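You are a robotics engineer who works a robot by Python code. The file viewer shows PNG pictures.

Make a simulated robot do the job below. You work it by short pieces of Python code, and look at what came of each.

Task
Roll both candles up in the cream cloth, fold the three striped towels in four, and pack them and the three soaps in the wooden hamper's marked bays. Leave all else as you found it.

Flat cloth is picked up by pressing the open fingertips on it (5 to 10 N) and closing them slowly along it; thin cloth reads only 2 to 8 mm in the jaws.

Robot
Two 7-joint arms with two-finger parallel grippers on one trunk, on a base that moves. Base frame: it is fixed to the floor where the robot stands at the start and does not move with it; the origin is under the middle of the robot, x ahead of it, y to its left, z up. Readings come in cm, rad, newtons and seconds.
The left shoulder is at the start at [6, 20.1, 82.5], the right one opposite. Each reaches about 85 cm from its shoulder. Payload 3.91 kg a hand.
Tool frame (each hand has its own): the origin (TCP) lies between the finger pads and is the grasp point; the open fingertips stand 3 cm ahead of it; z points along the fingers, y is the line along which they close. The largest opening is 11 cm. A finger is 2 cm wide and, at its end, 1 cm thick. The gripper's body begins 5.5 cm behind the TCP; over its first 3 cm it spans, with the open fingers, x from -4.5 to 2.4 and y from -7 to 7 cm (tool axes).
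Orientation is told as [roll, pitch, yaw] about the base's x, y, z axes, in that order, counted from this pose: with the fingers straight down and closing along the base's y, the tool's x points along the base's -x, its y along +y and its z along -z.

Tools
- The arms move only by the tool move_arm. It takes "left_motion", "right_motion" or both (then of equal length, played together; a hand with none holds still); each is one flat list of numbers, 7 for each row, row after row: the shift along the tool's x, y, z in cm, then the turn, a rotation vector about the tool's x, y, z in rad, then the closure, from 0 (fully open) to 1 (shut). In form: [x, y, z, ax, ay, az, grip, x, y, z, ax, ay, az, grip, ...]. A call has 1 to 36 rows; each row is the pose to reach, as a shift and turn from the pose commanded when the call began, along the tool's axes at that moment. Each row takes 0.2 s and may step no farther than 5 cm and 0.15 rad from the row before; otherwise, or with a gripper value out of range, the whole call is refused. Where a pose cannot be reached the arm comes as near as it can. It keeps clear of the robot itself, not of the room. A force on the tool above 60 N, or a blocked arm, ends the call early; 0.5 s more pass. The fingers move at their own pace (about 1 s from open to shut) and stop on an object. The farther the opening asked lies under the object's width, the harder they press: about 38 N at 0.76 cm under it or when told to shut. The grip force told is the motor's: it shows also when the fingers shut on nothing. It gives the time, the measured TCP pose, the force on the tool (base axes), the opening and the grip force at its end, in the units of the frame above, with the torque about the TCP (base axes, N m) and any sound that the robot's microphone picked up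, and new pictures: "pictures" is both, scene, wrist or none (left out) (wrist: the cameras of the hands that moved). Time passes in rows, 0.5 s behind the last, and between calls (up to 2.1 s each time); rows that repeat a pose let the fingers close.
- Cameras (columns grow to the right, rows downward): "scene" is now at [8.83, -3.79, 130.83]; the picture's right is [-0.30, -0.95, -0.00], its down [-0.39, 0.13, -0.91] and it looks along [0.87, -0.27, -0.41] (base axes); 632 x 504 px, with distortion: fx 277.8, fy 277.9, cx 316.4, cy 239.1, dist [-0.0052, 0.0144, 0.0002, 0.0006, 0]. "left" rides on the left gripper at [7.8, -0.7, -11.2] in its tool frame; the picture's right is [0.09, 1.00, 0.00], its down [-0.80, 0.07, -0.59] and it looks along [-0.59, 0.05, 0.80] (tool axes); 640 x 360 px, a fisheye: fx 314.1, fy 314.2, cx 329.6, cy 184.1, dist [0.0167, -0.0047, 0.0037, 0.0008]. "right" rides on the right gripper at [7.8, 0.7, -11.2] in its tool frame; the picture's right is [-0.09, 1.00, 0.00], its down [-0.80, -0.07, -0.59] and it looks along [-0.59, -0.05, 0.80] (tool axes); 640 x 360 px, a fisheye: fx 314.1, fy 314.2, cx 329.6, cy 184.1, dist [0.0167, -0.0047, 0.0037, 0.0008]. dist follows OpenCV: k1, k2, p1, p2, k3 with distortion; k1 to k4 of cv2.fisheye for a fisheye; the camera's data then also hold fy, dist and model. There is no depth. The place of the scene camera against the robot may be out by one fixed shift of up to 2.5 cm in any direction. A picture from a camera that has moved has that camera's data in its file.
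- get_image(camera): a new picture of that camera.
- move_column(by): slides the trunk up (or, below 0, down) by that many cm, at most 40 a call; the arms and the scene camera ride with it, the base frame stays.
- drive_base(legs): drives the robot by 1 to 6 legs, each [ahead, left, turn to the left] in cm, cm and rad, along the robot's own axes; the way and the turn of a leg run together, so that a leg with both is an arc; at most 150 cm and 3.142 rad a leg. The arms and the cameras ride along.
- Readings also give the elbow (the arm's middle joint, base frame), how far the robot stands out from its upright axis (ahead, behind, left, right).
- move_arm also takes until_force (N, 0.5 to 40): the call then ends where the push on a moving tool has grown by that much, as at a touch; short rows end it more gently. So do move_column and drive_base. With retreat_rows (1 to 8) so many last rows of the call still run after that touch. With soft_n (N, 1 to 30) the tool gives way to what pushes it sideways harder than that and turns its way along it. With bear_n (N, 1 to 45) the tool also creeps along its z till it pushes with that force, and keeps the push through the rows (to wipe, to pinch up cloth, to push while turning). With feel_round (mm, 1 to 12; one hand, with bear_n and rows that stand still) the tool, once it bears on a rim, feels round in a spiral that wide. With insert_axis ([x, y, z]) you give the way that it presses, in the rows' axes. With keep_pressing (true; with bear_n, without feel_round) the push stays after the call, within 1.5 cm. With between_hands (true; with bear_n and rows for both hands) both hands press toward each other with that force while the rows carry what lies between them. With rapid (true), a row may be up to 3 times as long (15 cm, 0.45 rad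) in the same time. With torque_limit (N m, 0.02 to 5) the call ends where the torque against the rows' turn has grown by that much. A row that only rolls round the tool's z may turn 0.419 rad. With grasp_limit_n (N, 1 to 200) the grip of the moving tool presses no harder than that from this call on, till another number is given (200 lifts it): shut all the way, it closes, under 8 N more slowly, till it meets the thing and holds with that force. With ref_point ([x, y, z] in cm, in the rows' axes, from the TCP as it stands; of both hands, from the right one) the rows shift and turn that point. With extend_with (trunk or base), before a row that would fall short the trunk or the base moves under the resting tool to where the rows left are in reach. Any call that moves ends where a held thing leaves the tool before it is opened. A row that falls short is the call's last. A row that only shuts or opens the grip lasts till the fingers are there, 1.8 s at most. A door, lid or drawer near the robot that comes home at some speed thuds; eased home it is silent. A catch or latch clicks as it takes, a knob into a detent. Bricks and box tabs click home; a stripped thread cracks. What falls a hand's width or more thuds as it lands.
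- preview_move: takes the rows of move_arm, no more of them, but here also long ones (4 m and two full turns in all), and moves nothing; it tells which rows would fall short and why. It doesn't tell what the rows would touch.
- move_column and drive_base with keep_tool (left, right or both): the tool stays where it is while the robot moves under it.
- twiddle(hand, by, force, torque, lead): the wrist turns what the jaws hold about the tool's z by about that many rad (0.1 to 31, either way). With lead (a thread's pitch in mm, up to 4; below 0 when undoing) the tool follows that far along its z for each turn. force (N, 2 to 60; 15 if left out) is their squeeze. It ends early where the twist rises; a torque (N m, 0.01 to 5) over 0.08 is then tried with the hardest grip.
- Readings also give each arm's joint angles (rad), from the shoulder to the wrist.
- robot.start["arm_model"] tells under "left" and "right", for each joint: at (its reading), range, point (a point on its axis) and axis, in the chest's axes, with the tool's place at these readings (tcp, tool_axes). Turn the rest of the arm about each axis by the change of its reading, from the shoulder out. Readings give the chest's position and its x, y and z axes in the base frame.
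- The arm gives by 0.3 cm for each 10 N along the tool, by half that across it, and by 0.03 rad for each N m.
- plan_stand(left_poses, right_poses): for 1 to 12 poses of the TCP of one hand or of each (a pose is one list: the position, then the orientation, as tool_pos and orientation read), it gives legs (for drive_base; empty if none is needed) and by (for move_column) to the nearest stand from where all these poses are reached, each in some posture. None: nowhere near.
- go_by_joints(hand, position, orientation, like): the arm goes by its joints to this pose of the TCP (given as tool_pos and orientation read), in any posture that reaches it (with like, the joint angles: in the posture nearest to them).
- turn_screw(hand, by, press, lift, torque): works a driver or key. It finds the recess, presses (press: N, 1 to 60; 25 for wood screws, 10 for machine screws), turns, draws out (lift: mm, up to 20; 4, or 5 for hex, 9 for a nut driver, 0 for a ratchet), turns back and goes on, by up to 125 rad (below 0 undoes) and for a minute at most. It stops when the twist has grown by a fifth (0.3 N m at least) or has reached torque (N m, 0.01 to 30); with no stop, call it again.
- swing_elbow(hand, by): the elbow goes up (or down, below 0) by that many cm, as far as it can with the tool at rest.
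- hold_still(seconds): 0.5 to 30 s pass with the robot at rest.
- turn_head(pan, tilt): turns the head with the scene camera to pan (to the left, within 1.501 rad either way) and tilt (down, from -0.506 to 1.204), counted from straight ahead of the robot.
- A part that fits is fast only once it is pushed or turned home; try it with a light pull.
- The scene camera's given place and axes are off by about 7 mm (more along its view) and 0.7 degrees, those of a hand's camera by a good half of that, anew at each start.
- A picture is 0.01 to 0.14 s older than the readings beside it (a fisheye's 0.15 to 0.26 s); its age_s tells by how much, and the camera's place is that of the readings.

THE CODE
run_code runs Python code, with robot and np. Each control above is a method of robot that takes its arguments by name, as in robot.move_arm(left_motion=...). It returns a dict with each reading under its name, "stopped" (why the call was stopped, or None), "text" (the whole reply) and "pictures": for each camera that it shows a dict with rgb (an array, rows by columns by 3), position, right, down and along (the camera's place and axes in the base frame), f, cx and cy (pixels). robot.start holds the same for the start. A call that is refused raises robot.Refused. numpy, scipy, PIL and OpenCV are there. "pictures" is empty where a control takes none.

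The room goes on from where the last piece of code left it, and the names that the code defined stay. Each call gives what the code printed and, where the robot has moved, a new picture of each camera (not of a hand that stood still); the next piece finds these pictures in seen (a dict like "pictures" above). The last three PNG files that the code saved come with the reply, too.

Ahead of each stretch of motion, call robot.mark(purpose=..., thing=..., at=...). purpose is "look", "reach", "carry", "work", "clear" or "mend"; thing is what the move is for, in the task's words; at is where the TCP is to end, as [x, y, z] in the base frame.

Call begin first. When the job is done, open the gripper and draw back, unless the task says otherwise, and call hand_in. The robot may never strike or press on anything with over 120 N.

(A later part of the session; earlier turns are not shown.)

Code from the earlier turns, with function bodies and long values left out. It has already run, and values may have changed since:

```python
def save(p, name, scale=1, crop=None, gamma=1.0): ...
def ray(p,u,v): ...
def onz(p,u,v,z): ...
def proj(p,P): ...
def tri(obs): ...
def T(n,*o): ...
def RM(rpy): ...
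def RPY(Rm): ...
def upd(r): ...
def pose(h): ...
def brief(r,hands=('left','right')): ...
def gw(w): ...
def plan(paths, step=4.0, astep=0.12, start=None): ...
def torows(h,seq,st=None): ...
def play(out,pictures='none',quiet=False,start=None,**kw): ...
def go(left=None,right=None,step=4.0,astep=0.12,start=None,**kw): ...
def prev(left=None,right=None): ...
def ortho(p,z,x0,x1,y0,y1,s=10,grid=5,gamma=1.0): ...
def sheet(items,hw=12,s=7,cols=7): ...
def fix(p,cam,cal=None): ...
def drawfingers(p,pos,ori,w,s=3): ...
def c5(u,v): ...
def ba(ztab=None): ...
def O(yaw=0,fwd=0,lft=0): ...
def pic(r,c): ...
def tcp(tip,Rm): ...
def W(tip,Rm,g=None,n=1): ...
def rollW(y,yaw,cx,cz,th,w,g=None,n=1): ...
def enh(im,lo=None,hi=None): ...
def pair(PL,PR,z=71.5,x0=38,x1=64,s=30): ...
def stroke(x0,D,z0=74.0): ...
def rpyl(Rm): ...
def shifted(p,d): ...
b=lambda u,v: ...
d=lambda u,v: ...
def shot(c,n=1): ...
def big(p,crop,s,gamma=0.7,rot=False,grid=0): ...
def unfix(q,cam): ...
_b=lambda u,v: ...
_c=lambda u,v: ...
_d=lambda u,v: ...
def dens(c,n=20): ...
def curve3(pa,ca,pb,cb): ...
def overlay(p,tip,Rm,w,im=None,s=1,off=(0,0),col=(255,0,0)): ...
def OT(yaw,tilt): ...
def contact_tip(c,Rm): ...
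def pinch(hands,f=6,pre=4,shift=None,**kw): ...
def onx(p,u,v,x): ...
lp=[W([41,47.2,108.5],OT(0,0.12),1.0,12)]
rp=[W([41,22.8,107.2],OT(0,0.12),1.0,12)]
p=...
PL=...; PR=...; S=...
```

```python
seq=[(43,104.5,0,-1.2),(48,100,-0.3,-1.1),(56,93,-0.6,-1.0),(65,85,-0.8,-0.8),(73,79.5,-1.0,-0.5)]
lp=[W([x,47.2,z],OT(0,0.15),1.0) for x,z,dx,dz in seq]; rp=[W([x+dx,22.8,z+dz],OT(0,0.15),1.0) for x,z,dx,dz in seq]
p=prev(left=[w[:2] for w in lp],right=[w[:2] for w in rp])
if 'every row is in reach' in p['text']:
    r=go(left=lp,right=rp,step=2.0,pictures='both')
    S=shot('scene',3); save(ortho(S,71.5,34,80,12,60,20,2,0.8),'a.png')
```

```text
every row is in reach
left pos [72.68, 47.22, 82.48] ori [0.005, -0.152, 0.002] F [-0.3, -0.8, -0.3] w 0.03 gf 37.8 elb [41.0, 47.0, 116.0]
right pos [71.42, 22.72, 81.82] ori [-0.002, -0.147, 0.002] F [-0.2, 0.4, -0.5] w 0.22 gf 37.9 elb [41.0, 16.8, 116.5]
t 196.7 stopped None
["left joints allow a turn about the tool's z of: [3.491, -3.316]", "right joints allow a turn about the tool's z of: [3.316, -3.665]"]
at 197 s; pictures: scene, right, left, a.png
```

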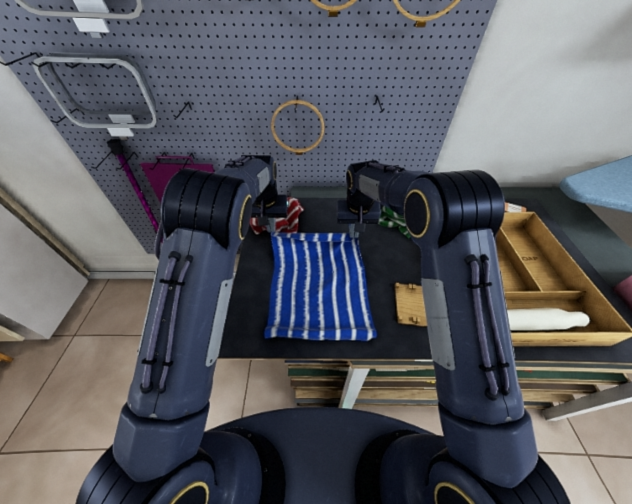

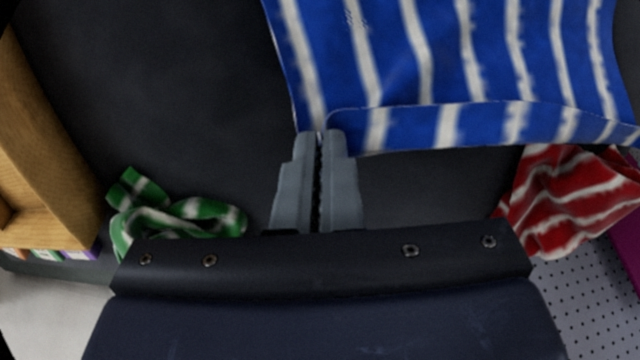

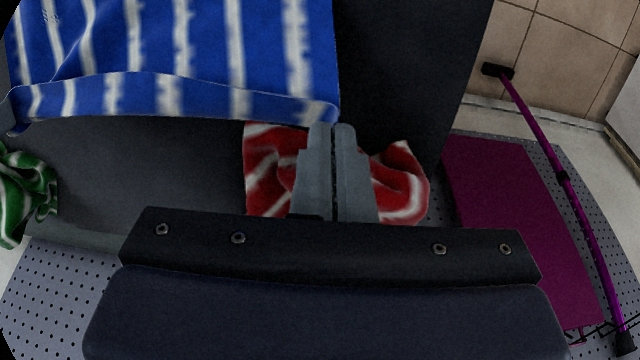

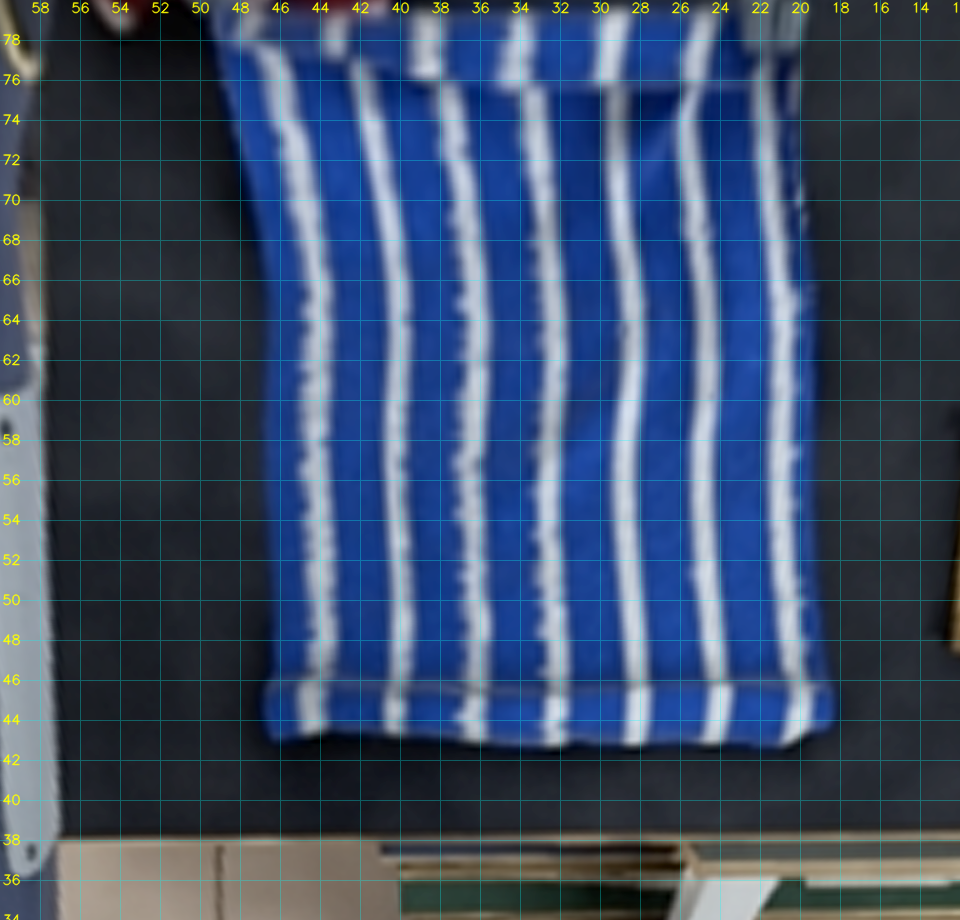

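```python
S=shot('scene',8); save(big(S,(250,220,390,355),8,0.7,grid=10),'a.png')
PL,PR=shot('left',4),shot('right',2)
save(np.vstack([big(PL,(0,0,400,150),3.5,0.6,grid=20),big(PR,(240,0,640,170),3.5,0.8,grid=20)]),'b.png')
```

```text
at 197 s; pictures: a.png, b.png
```

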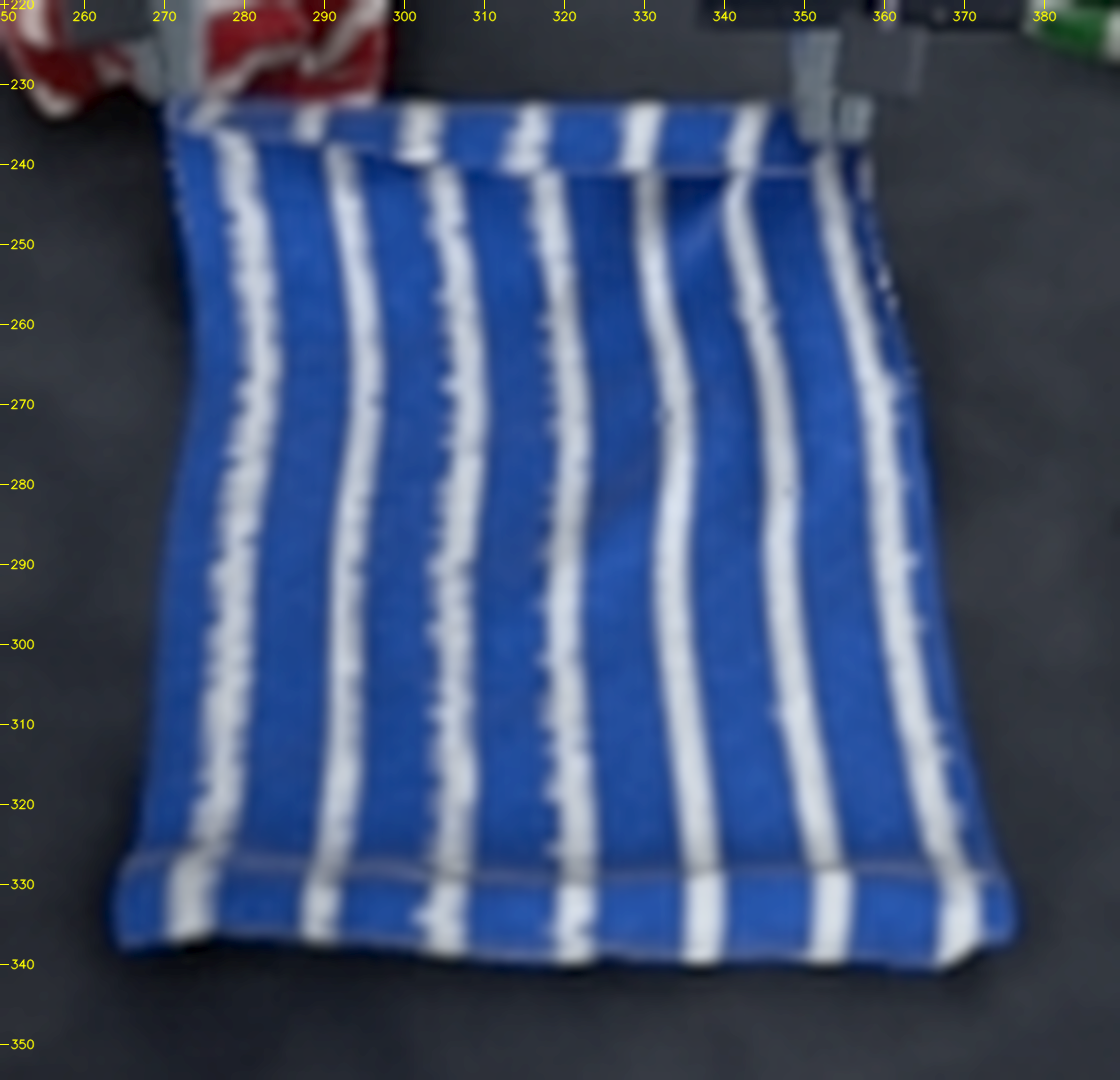

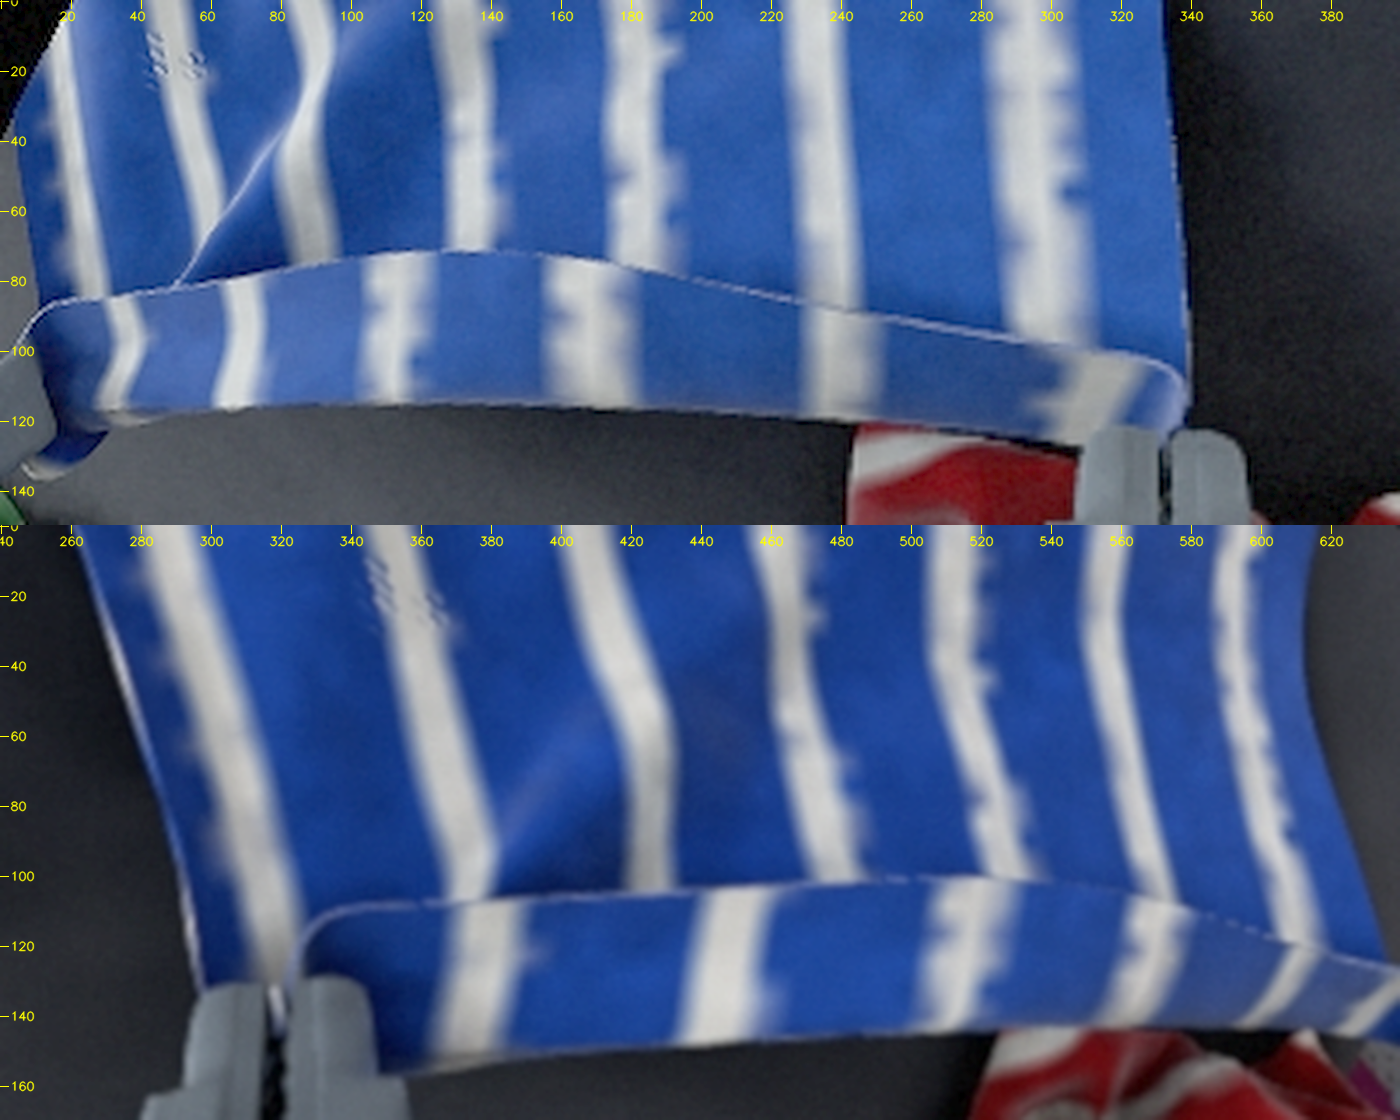

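```python
lp=[W([78.5,47.2,84],OT(0,0.35),1.0,6)]; rp=[W([77.7,22.8,83.3],OT(0,0.35),1.0,6)]
p=prev(left=[w[:2] for w in lp],right=[w[:2] for w in rp])
if 'every row is in reach' in p['text']:
    r=go(left=lp,right=rp,step=2.0,pictures='both')
    S=shot('scene',4); save(ortho(S,71.5,34,80,12,60,20,2,0.8),'a.png')
```

```text
every row is in reach
left pos [77.48, 47.19, 86.8] ori [-0.003, -0.346, -0.005] F [-0.3, -0.2, 0.2] w 0.03 gf 37.9 elb [40.7, 47.5, 116.5]
right pos [76.76, 22.79, 86.12] ori [0.002, -0.347, -0.003] F [0.1, 0.5, -0.6] w 0.22 gf 38.1 elb [40.8, 16.9, 116.6]
t 198.4 stopped None
["left joints allow a turn about the tool's z of: [3.491, -3.316]", "right joints allow a turn about the tool's z of: [3.142, -3.665]"]
at 199 s; pictures: scene, right, left, a.png
```

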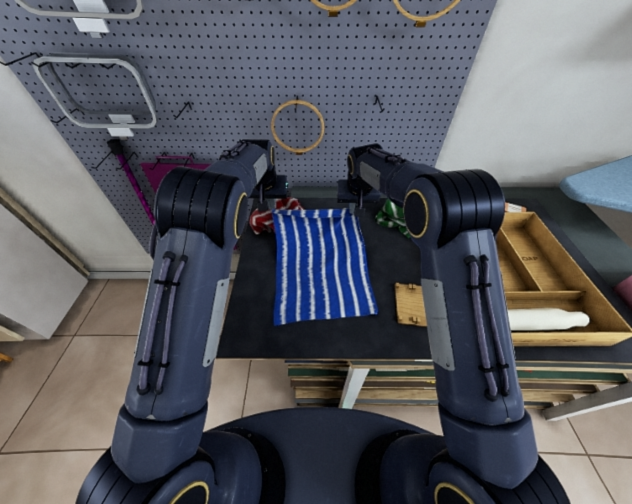

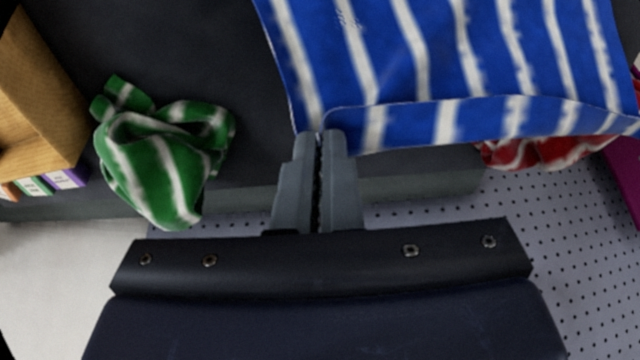

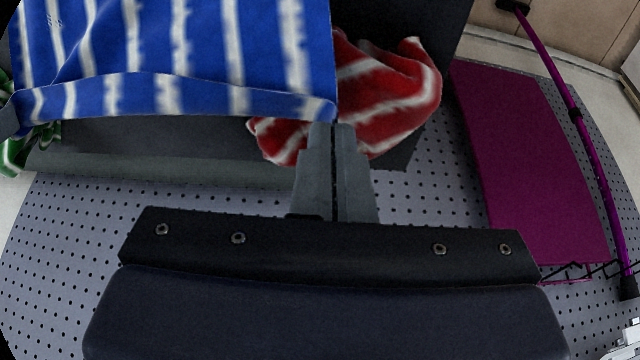

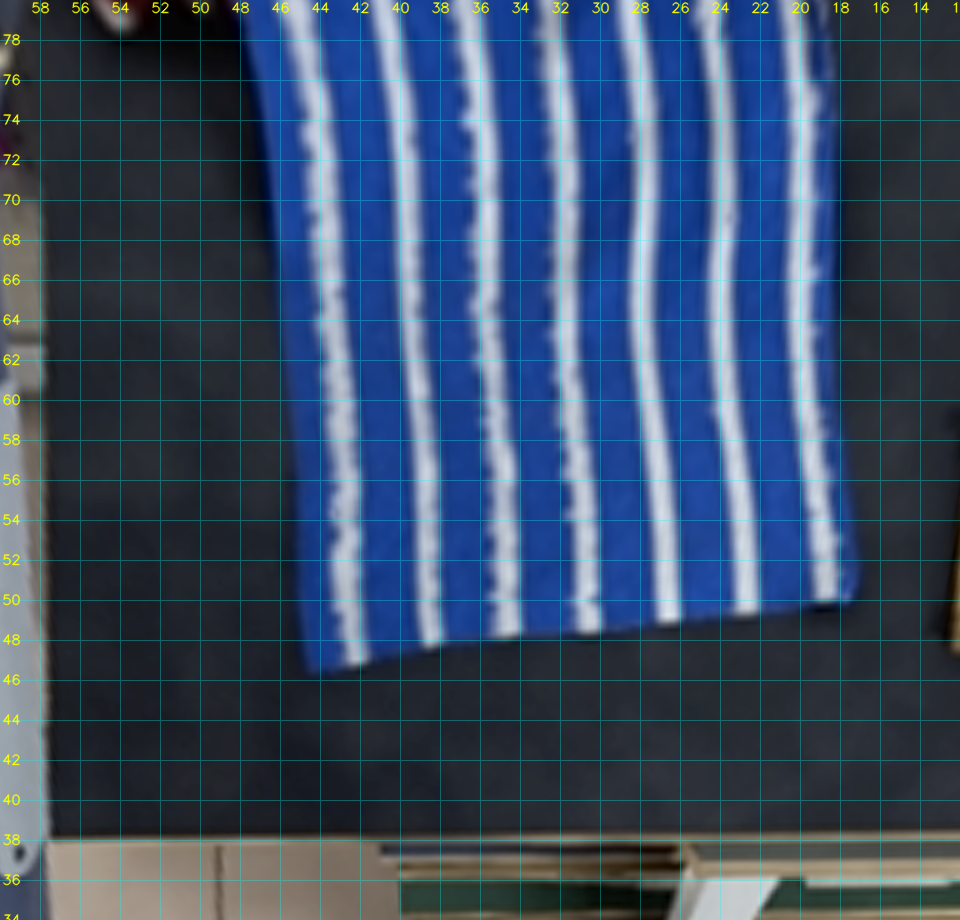

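```python
TL,TR=np.array([48.7,44.5]),np.array([51.8,20.3]); yw=0.125; e=np.array([np.cos(yw),np.sin(yw)])
robot.mark(purpose="work",thing="blue striped towel: fold it in half",at=[48,44.5,76])
seq=[(19,84.5,0.3),(12,84,0.25),(5,80.5,0.2),(0,77,0.2),(-1.2,75.6,0.2)]
lp=[W([*(TL+d*e),z],OT(yw,t),1.0) for d,z,t in seq]; rp=[W([*(TR+d*e),z],OT(yw,t),1.0) for d,z,t in seq]
r=go(left=lp,right=rp,step=2.0,pictures='both')
S=shot('scene',4); save(ortho(S,71.8,34,80,12,60,20,2,0.8),'a.png')
PL,PR=shot('left',4),shot('right',2)
save(np.vstack([big(PL,(0,0,400,220),3.2,0.6,grid=20),big(PR,(240,0,640,220),3.2,0.8,grid=20)]),'b.png')
```

```text
left pos [46.87, 44.14, 78.43] ori [0.002, -0.206, 0.129] F [-0.2, -0.6, 0.4] w 0.03 gf 37.9 elb [27.3, 44.6, 125.8]
right pos [49.93, 19.97, 78.49] ori [0.0, -0.201, 0.126] F [-0.1, 0.4, -0.2] w 0.22 gf 38.4 elb [30.5, 13.9, 125.3]
t 202.9 stopped None
["left joints allow a turn about the tool's z of: [4.363, -3.665]", "right joints allow a turn about the tool's z of: [3.84, -4.189]"]
at 203 s; pictures: scene, right, left, a.png, b.png
```

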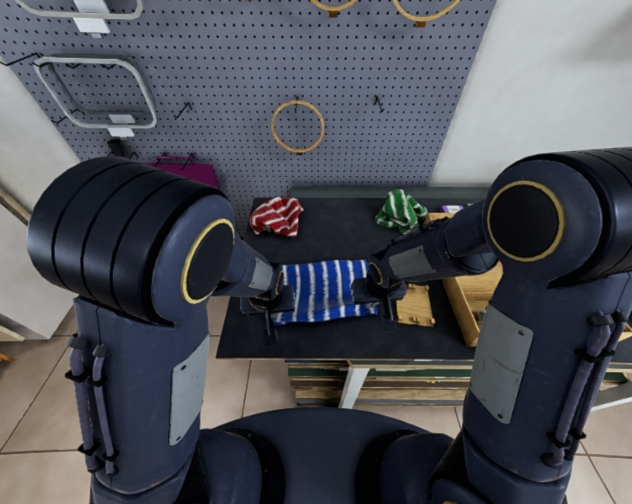

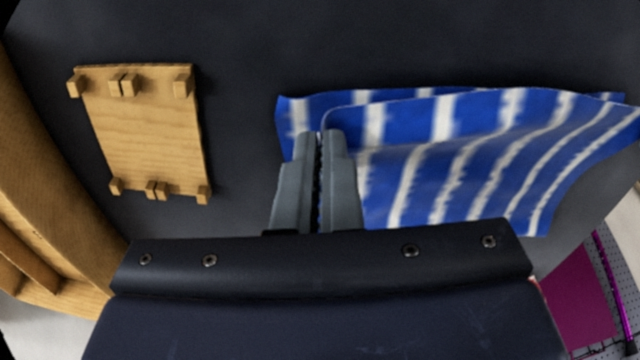

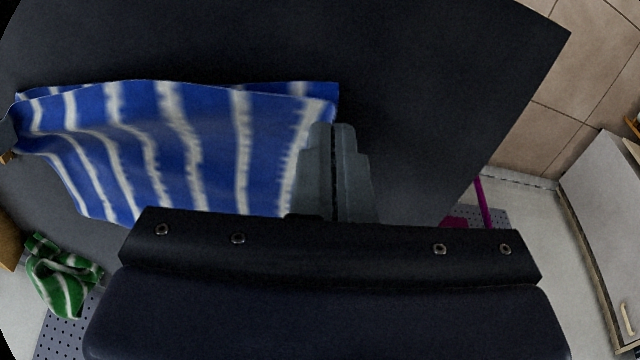

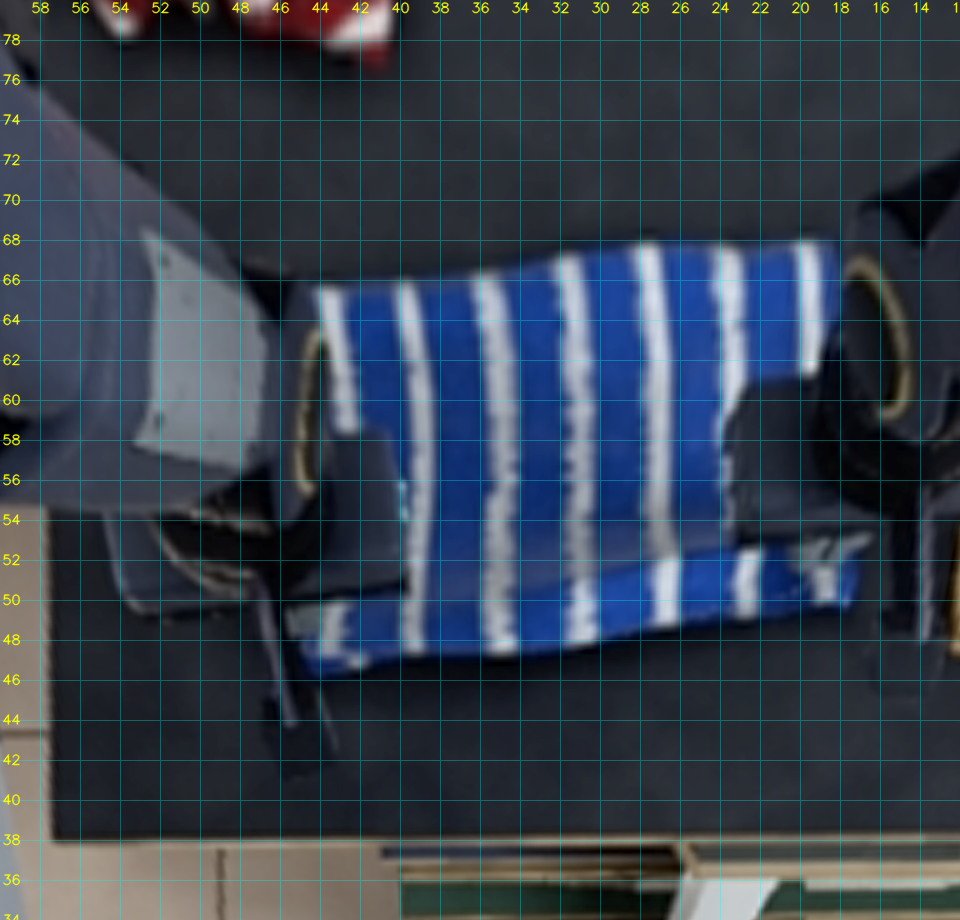

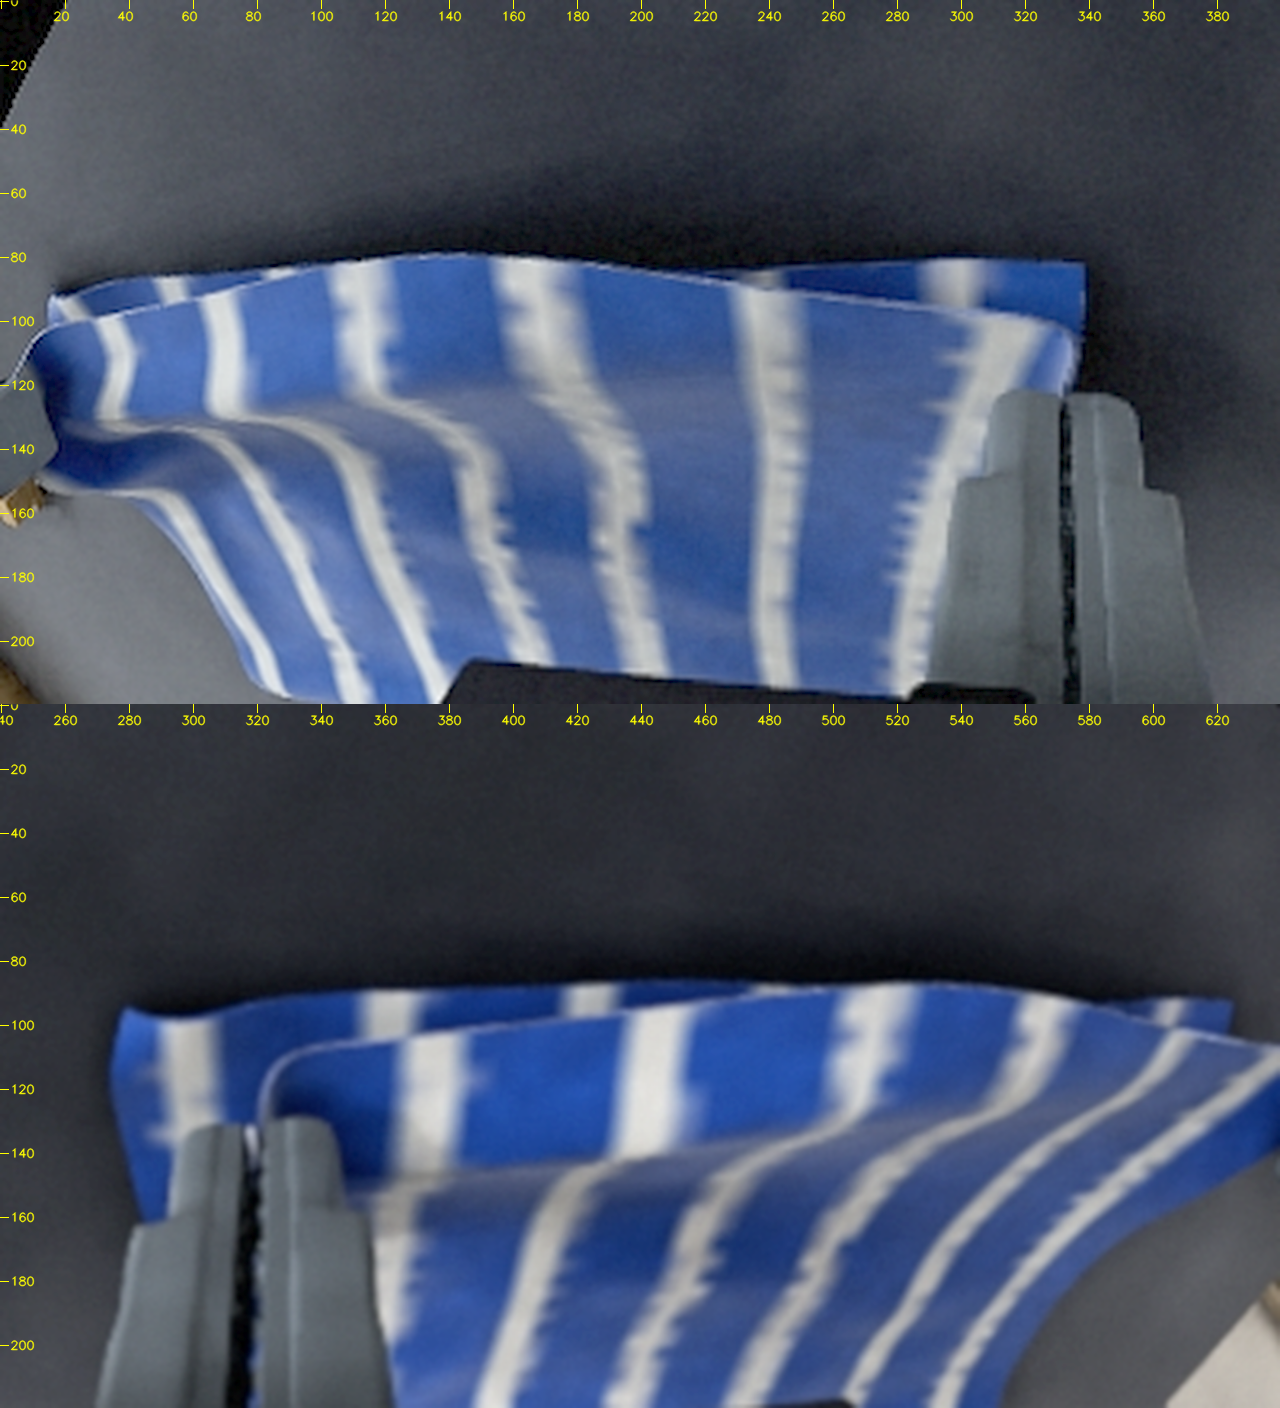

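```python
seq=[(-0.2,72.5,0.25,1.0,4),(-0.2,72.6,0.25,gw(4),1),(-0.2,72.7,0.25,gw(4),2),(-1.5,77,0.25,gw(4),3)]
lp=[W([*(TL+d*e+[0,-0.3]),z],OT(yw,t),g,n) for d,z,t,g,n in seq]; rp=[W([*(TR+d*e+[0,-0.2]),z],OT(yw,t),g,n) for d,z,t,g,n in seq]
r=go(left=lp[:1],right=rp[:1],step=2.0,quiet=True)
robot.mark(purpose="clear",thing="blue striped towel",at=[46,44,80])
r=go(left=lp[1:],right=rp[1:],step=2.0,pictures='both')
S=shot('scene',4); save(ortho(S,71.8,34,80,12,60,20,2,0.8),'a.png')
PL,PR=shot('left',4),shot('right',2)
save(np.vstack([big(PL,(0,0,400,220),3.2,0.6,grid=20),big(PR,(240,0,640,220),3.2,0.8,grid=20)]),'b.png')
```

```text
left pos [46.41, 43.9, 79.79] ori [-0.002, -0.253, 0.124] F [-0.2, -0.4, 0.3] w 4.02 gf 0.0 elb [25.2, 44.5, 126.5]
right pos [49.61, 19.86, 79.86] ori [0.004, -0.248, 0.124] F [-0.1, 0.1, -0.2] w 4.02 gf 0.0 elb [28.8, 13.6, 126.2]
t 205.9 stopped None
["left joints allow a turn about the tool's z of: [4.538, -3.665]", "right joints allow a turn about the tool's z of: [3.84, -4.189]"]
at 206 s; pictures: scene, right, left, a.png, b.png
```

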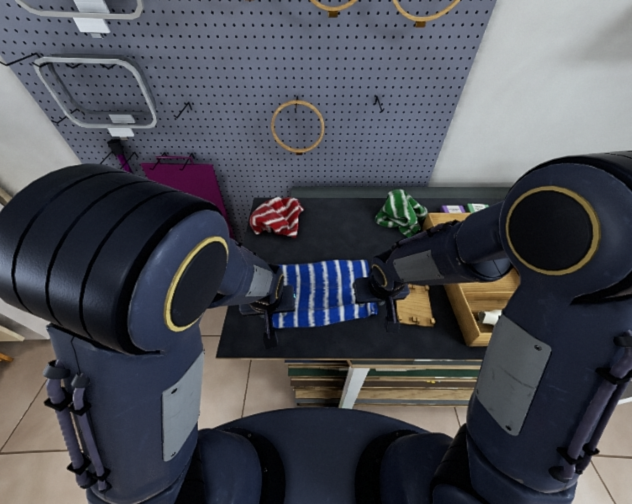

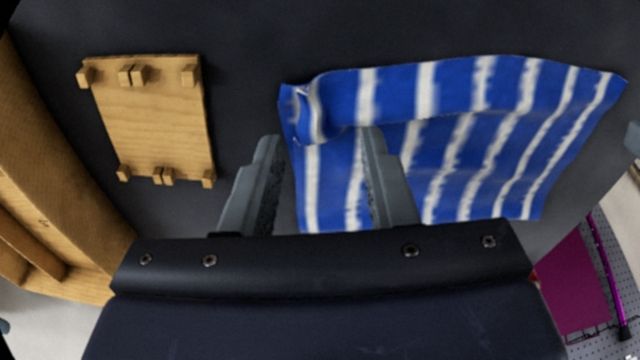

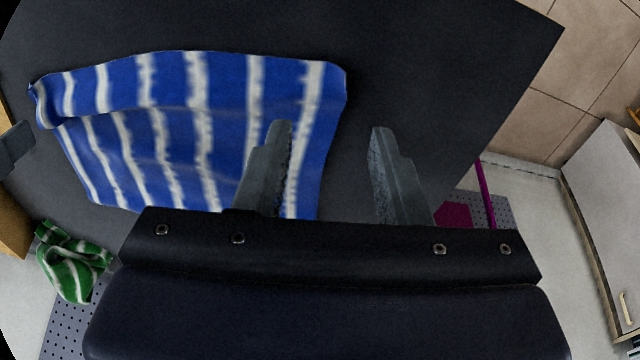

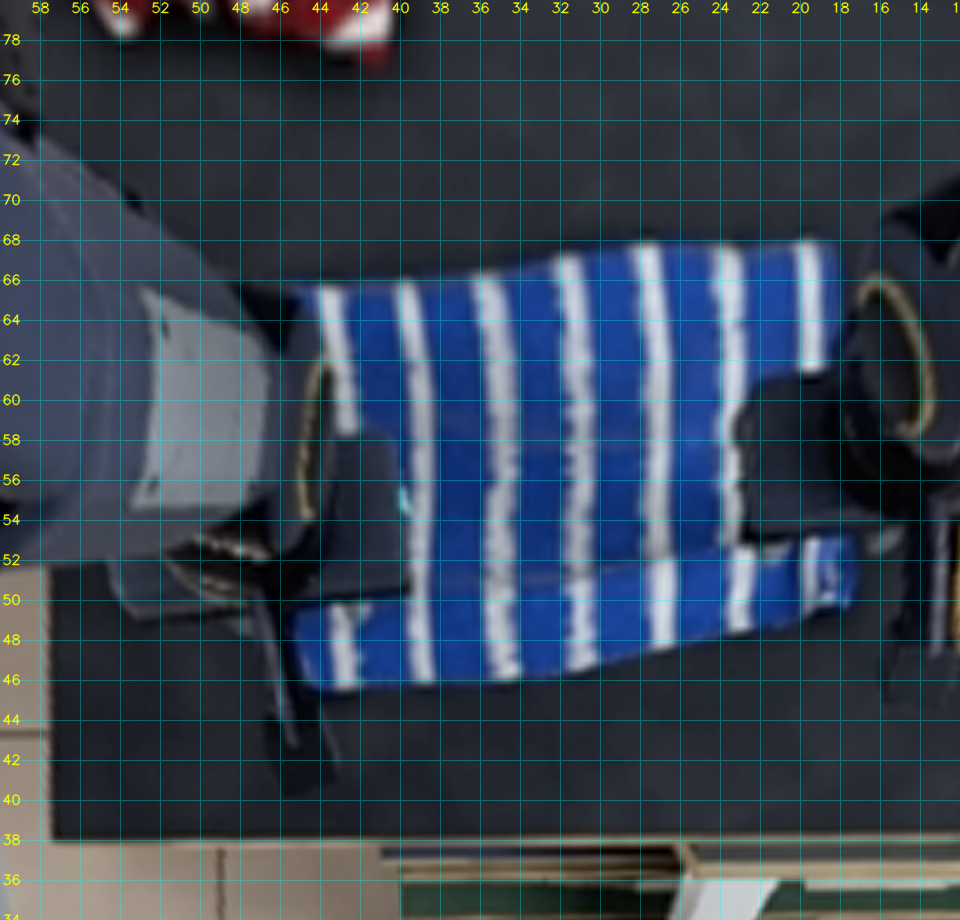

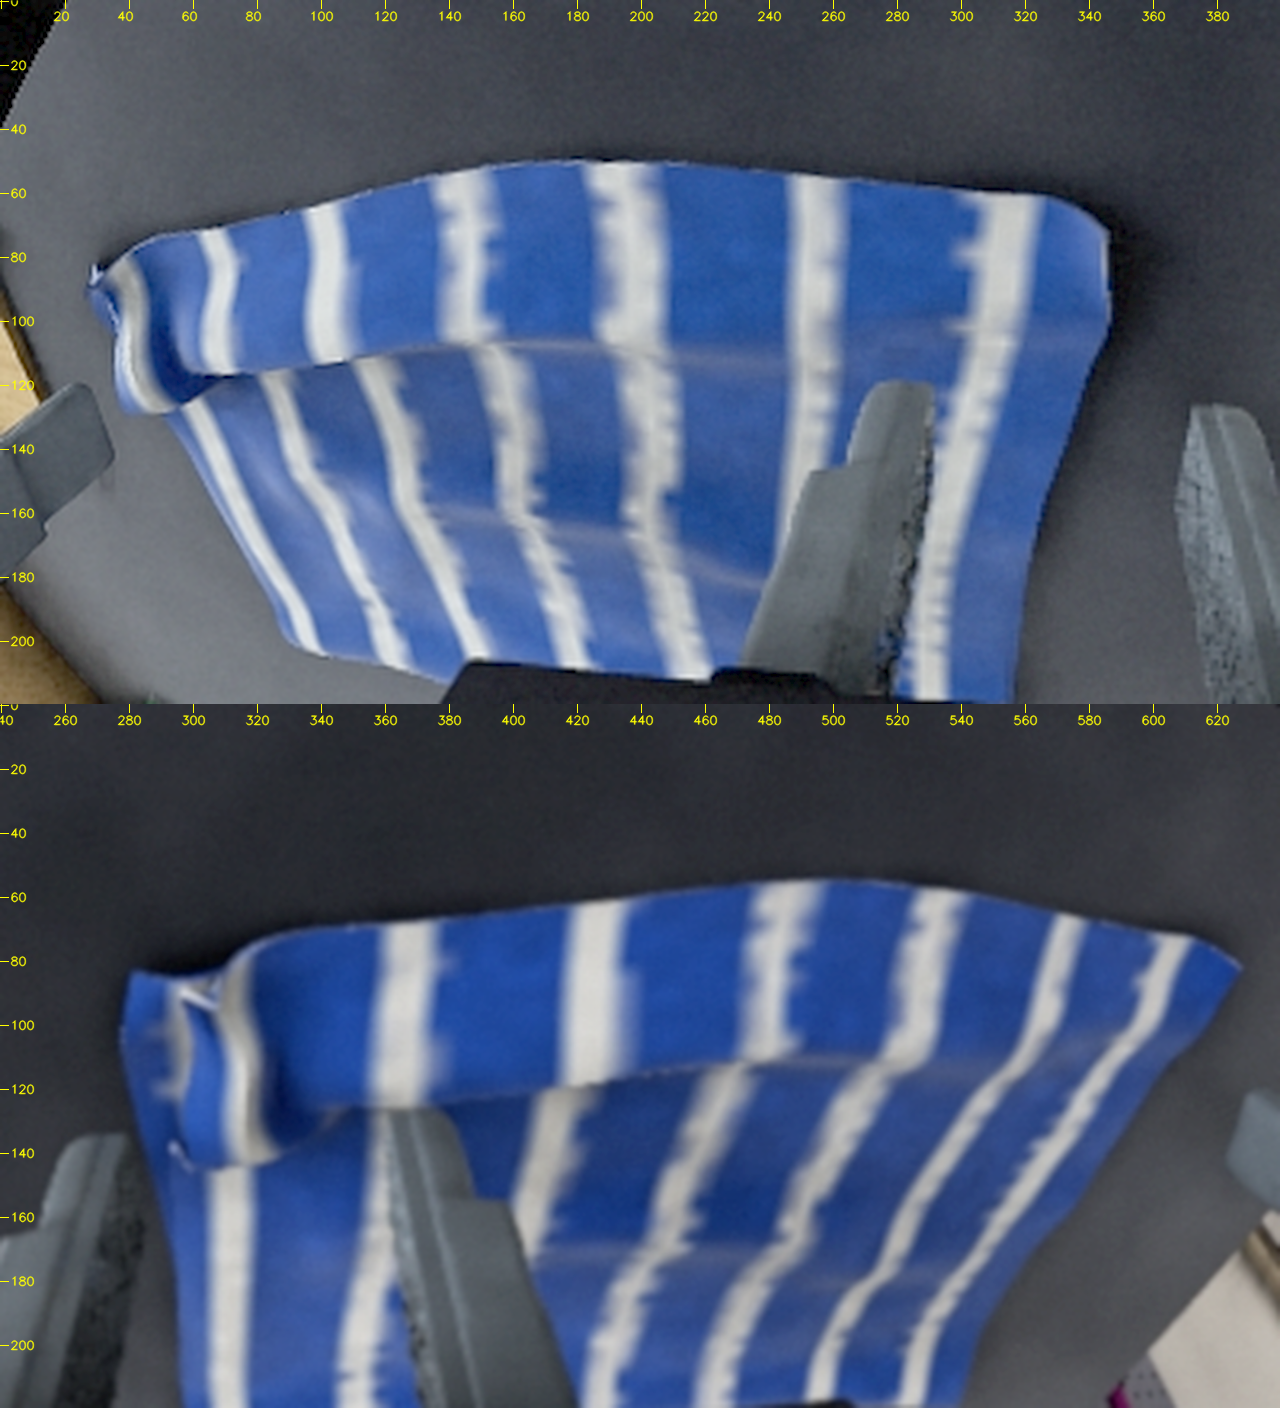

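```python
robot.mark(purpose="reach",thing="blue striped towel's middle",at=[57,31.6,74.6])
r=go(left=[W([54,58,86],OT(-0.9,0.45),gw(4))],right=[W([57,31.6,81],OT(0.06,0.0),gw(6))],step=3,pictures='both')
S,PL,PR=shot('scene',2),shot('left',4),shot('right',2)
save(np.hstack([ortho(PR,71.7,42,72,12,50,20,2,0.8),ortho(PL,71.7,42,72,12,50,20,2,0.6)]),'a.png')
```

```text
left pos [53.23, 59.04, 88.67] ori [-0.002, -0.452, -0.899] F [-0.6, -0.2, 0.2] w 4.02 gf 0.0 elb [22.8, 64.1, 126.2]
right pos [57.0, 31.61, 84.06] ori [-0.002, 0.0, 0.058] F [-0.2, 0.2, -0.5] w 6.1 gf 0.2 elb [33.9, 19.9, 122.3]
t 209.2 stopped None
["left joints allow a turn about the tool's z of: [1.745, -5.061]", "right joints allow a turn about the tool's z of: [3.316, -4.014]"]
at 209 s; pictures: scene, right, left, a.png
```

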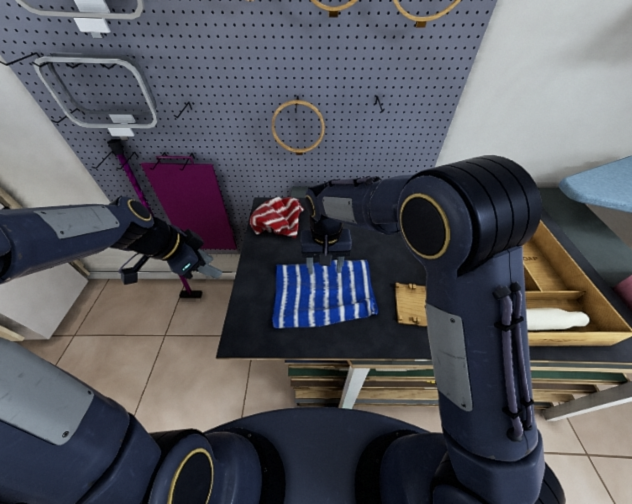

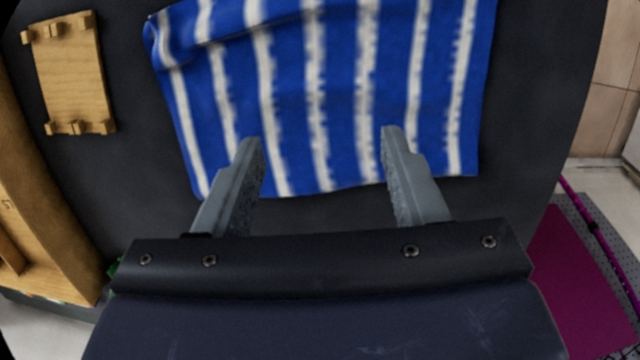

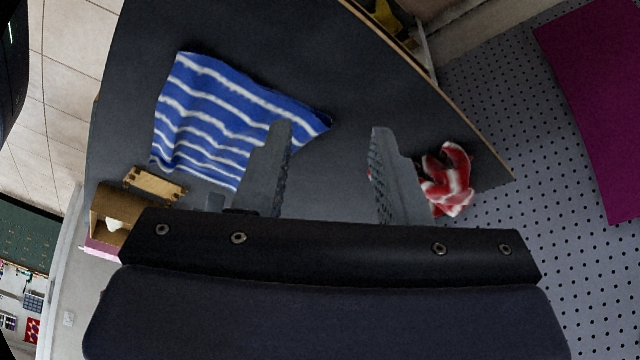

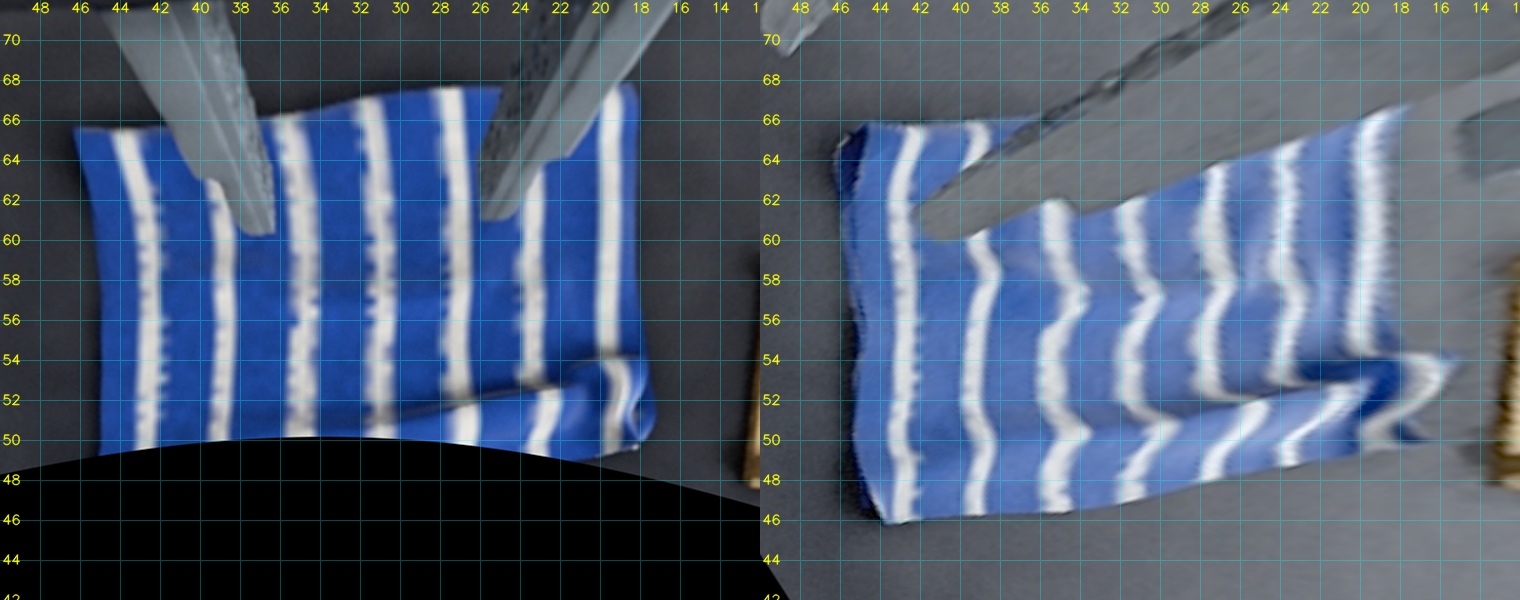

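```python
Rg=OT(0.06,0)
r=go(right=[W([56.8,31.45,72.3],Rg,gw(6),3)],quiet=True)
p,_=pose('right')
r=go(right=[(None,None,None,5),(p+[0.5,0,0],None,1.0,10),(p+[0.6,0,0],None,1.0,3)],bear_n=9,grasp_limit_n=35,pictures='both')
PL=shot('left',3); save(big(PL,(120,20,400,230),4,0.6,grid=20),'a.png')
```

```text
right pos [57.28, 31.39, 74.46] ori [0.002, 0.002, 0.058] F [-4.2, -0.1, 8.5] w 0.24 gf 37.8 elb [38.2, 22.0, 117.9]
t 216.4 stopped None
["right joints allow a turn about the tool's z of: [3.316, -4.014]"]
at 216 s; pictures: scene, right, a.png
```

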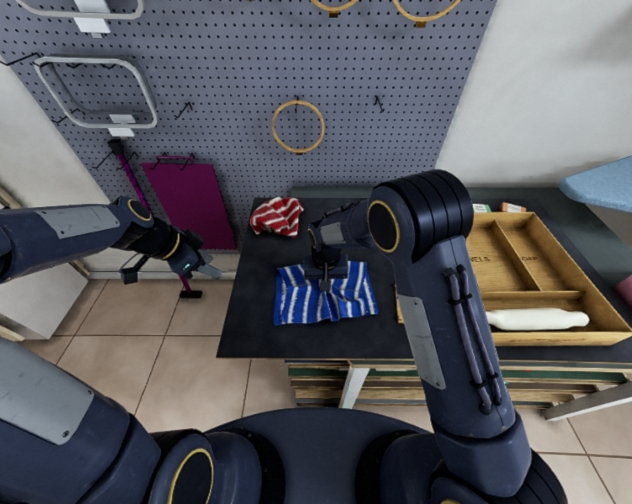

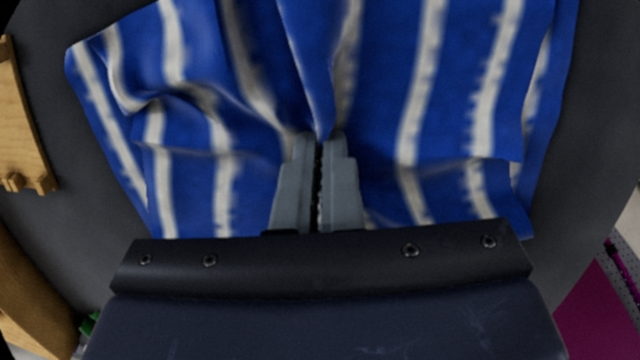

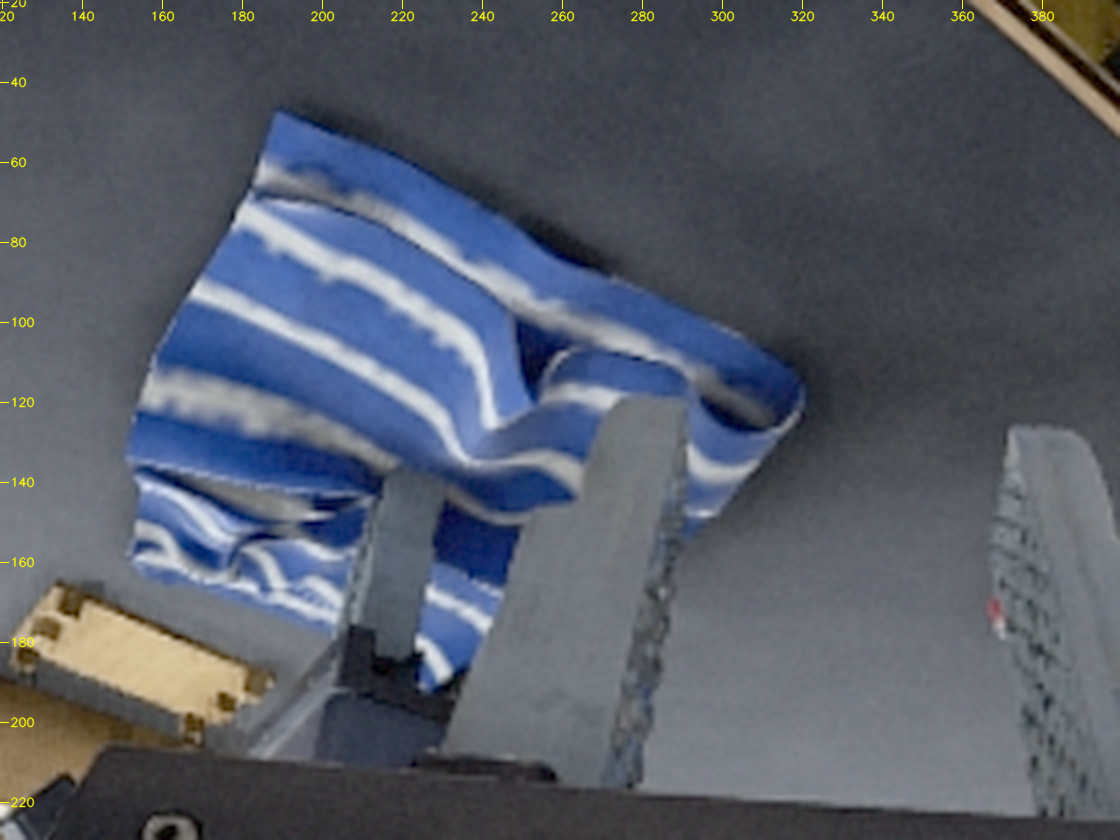

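```python
robot.mark(purpose="mend",thing="blue striped towel: undo the pleat",at=[57.5,31.4,78])
p,_=pose('right')
r=go(right=[(p+[0.1,0,0],None,gw(1.4),1),(p+[0.8,0,0],None,gw(6.6),9),(p+[0.9,0,0],None,None,2)],bear_n=5)
r=go(right=[W([57.8,31.4,76],OT(0.06,0),None,3)],pictures='both')
S,PL,PR=shot('scene',2),shot('left',4),shot('right',2)
save(big(PL,(120,20,400,230),4,0.6,grid=20),'a.png')
save(np.hstack([ortho(S,71.7,42,72,12,50,20,2,0.8),ortho(PL,71.7,42,72,12,50,20,2,0.6)]),'b.png')
```

```text
right pos [58.18, 31.4, 74.47] ori [0.0, 0.004, 0.059] F [-3.0, 0.2, 4.5] w 6.51 gf 0.0 elb [38.6, 22.0, 117.5]
t 220.8 stopped None
["right joints allow a turn about the tool's z of: [3.316, -4.014]"]
right pos [57.82, 31.42, 78.81] ori [0.0, -0.005, 0.059] F [-0.1, 0.1, -0.4] w 6.56 gf 0.1 elb [36.5, 21.0, 120.0]
t 221.8 stopped None
["right joints allow a turn about the tool's z of: [3.316, -4.014]"]
at 222 s; pictures: scene, right, a.png, b.png
```

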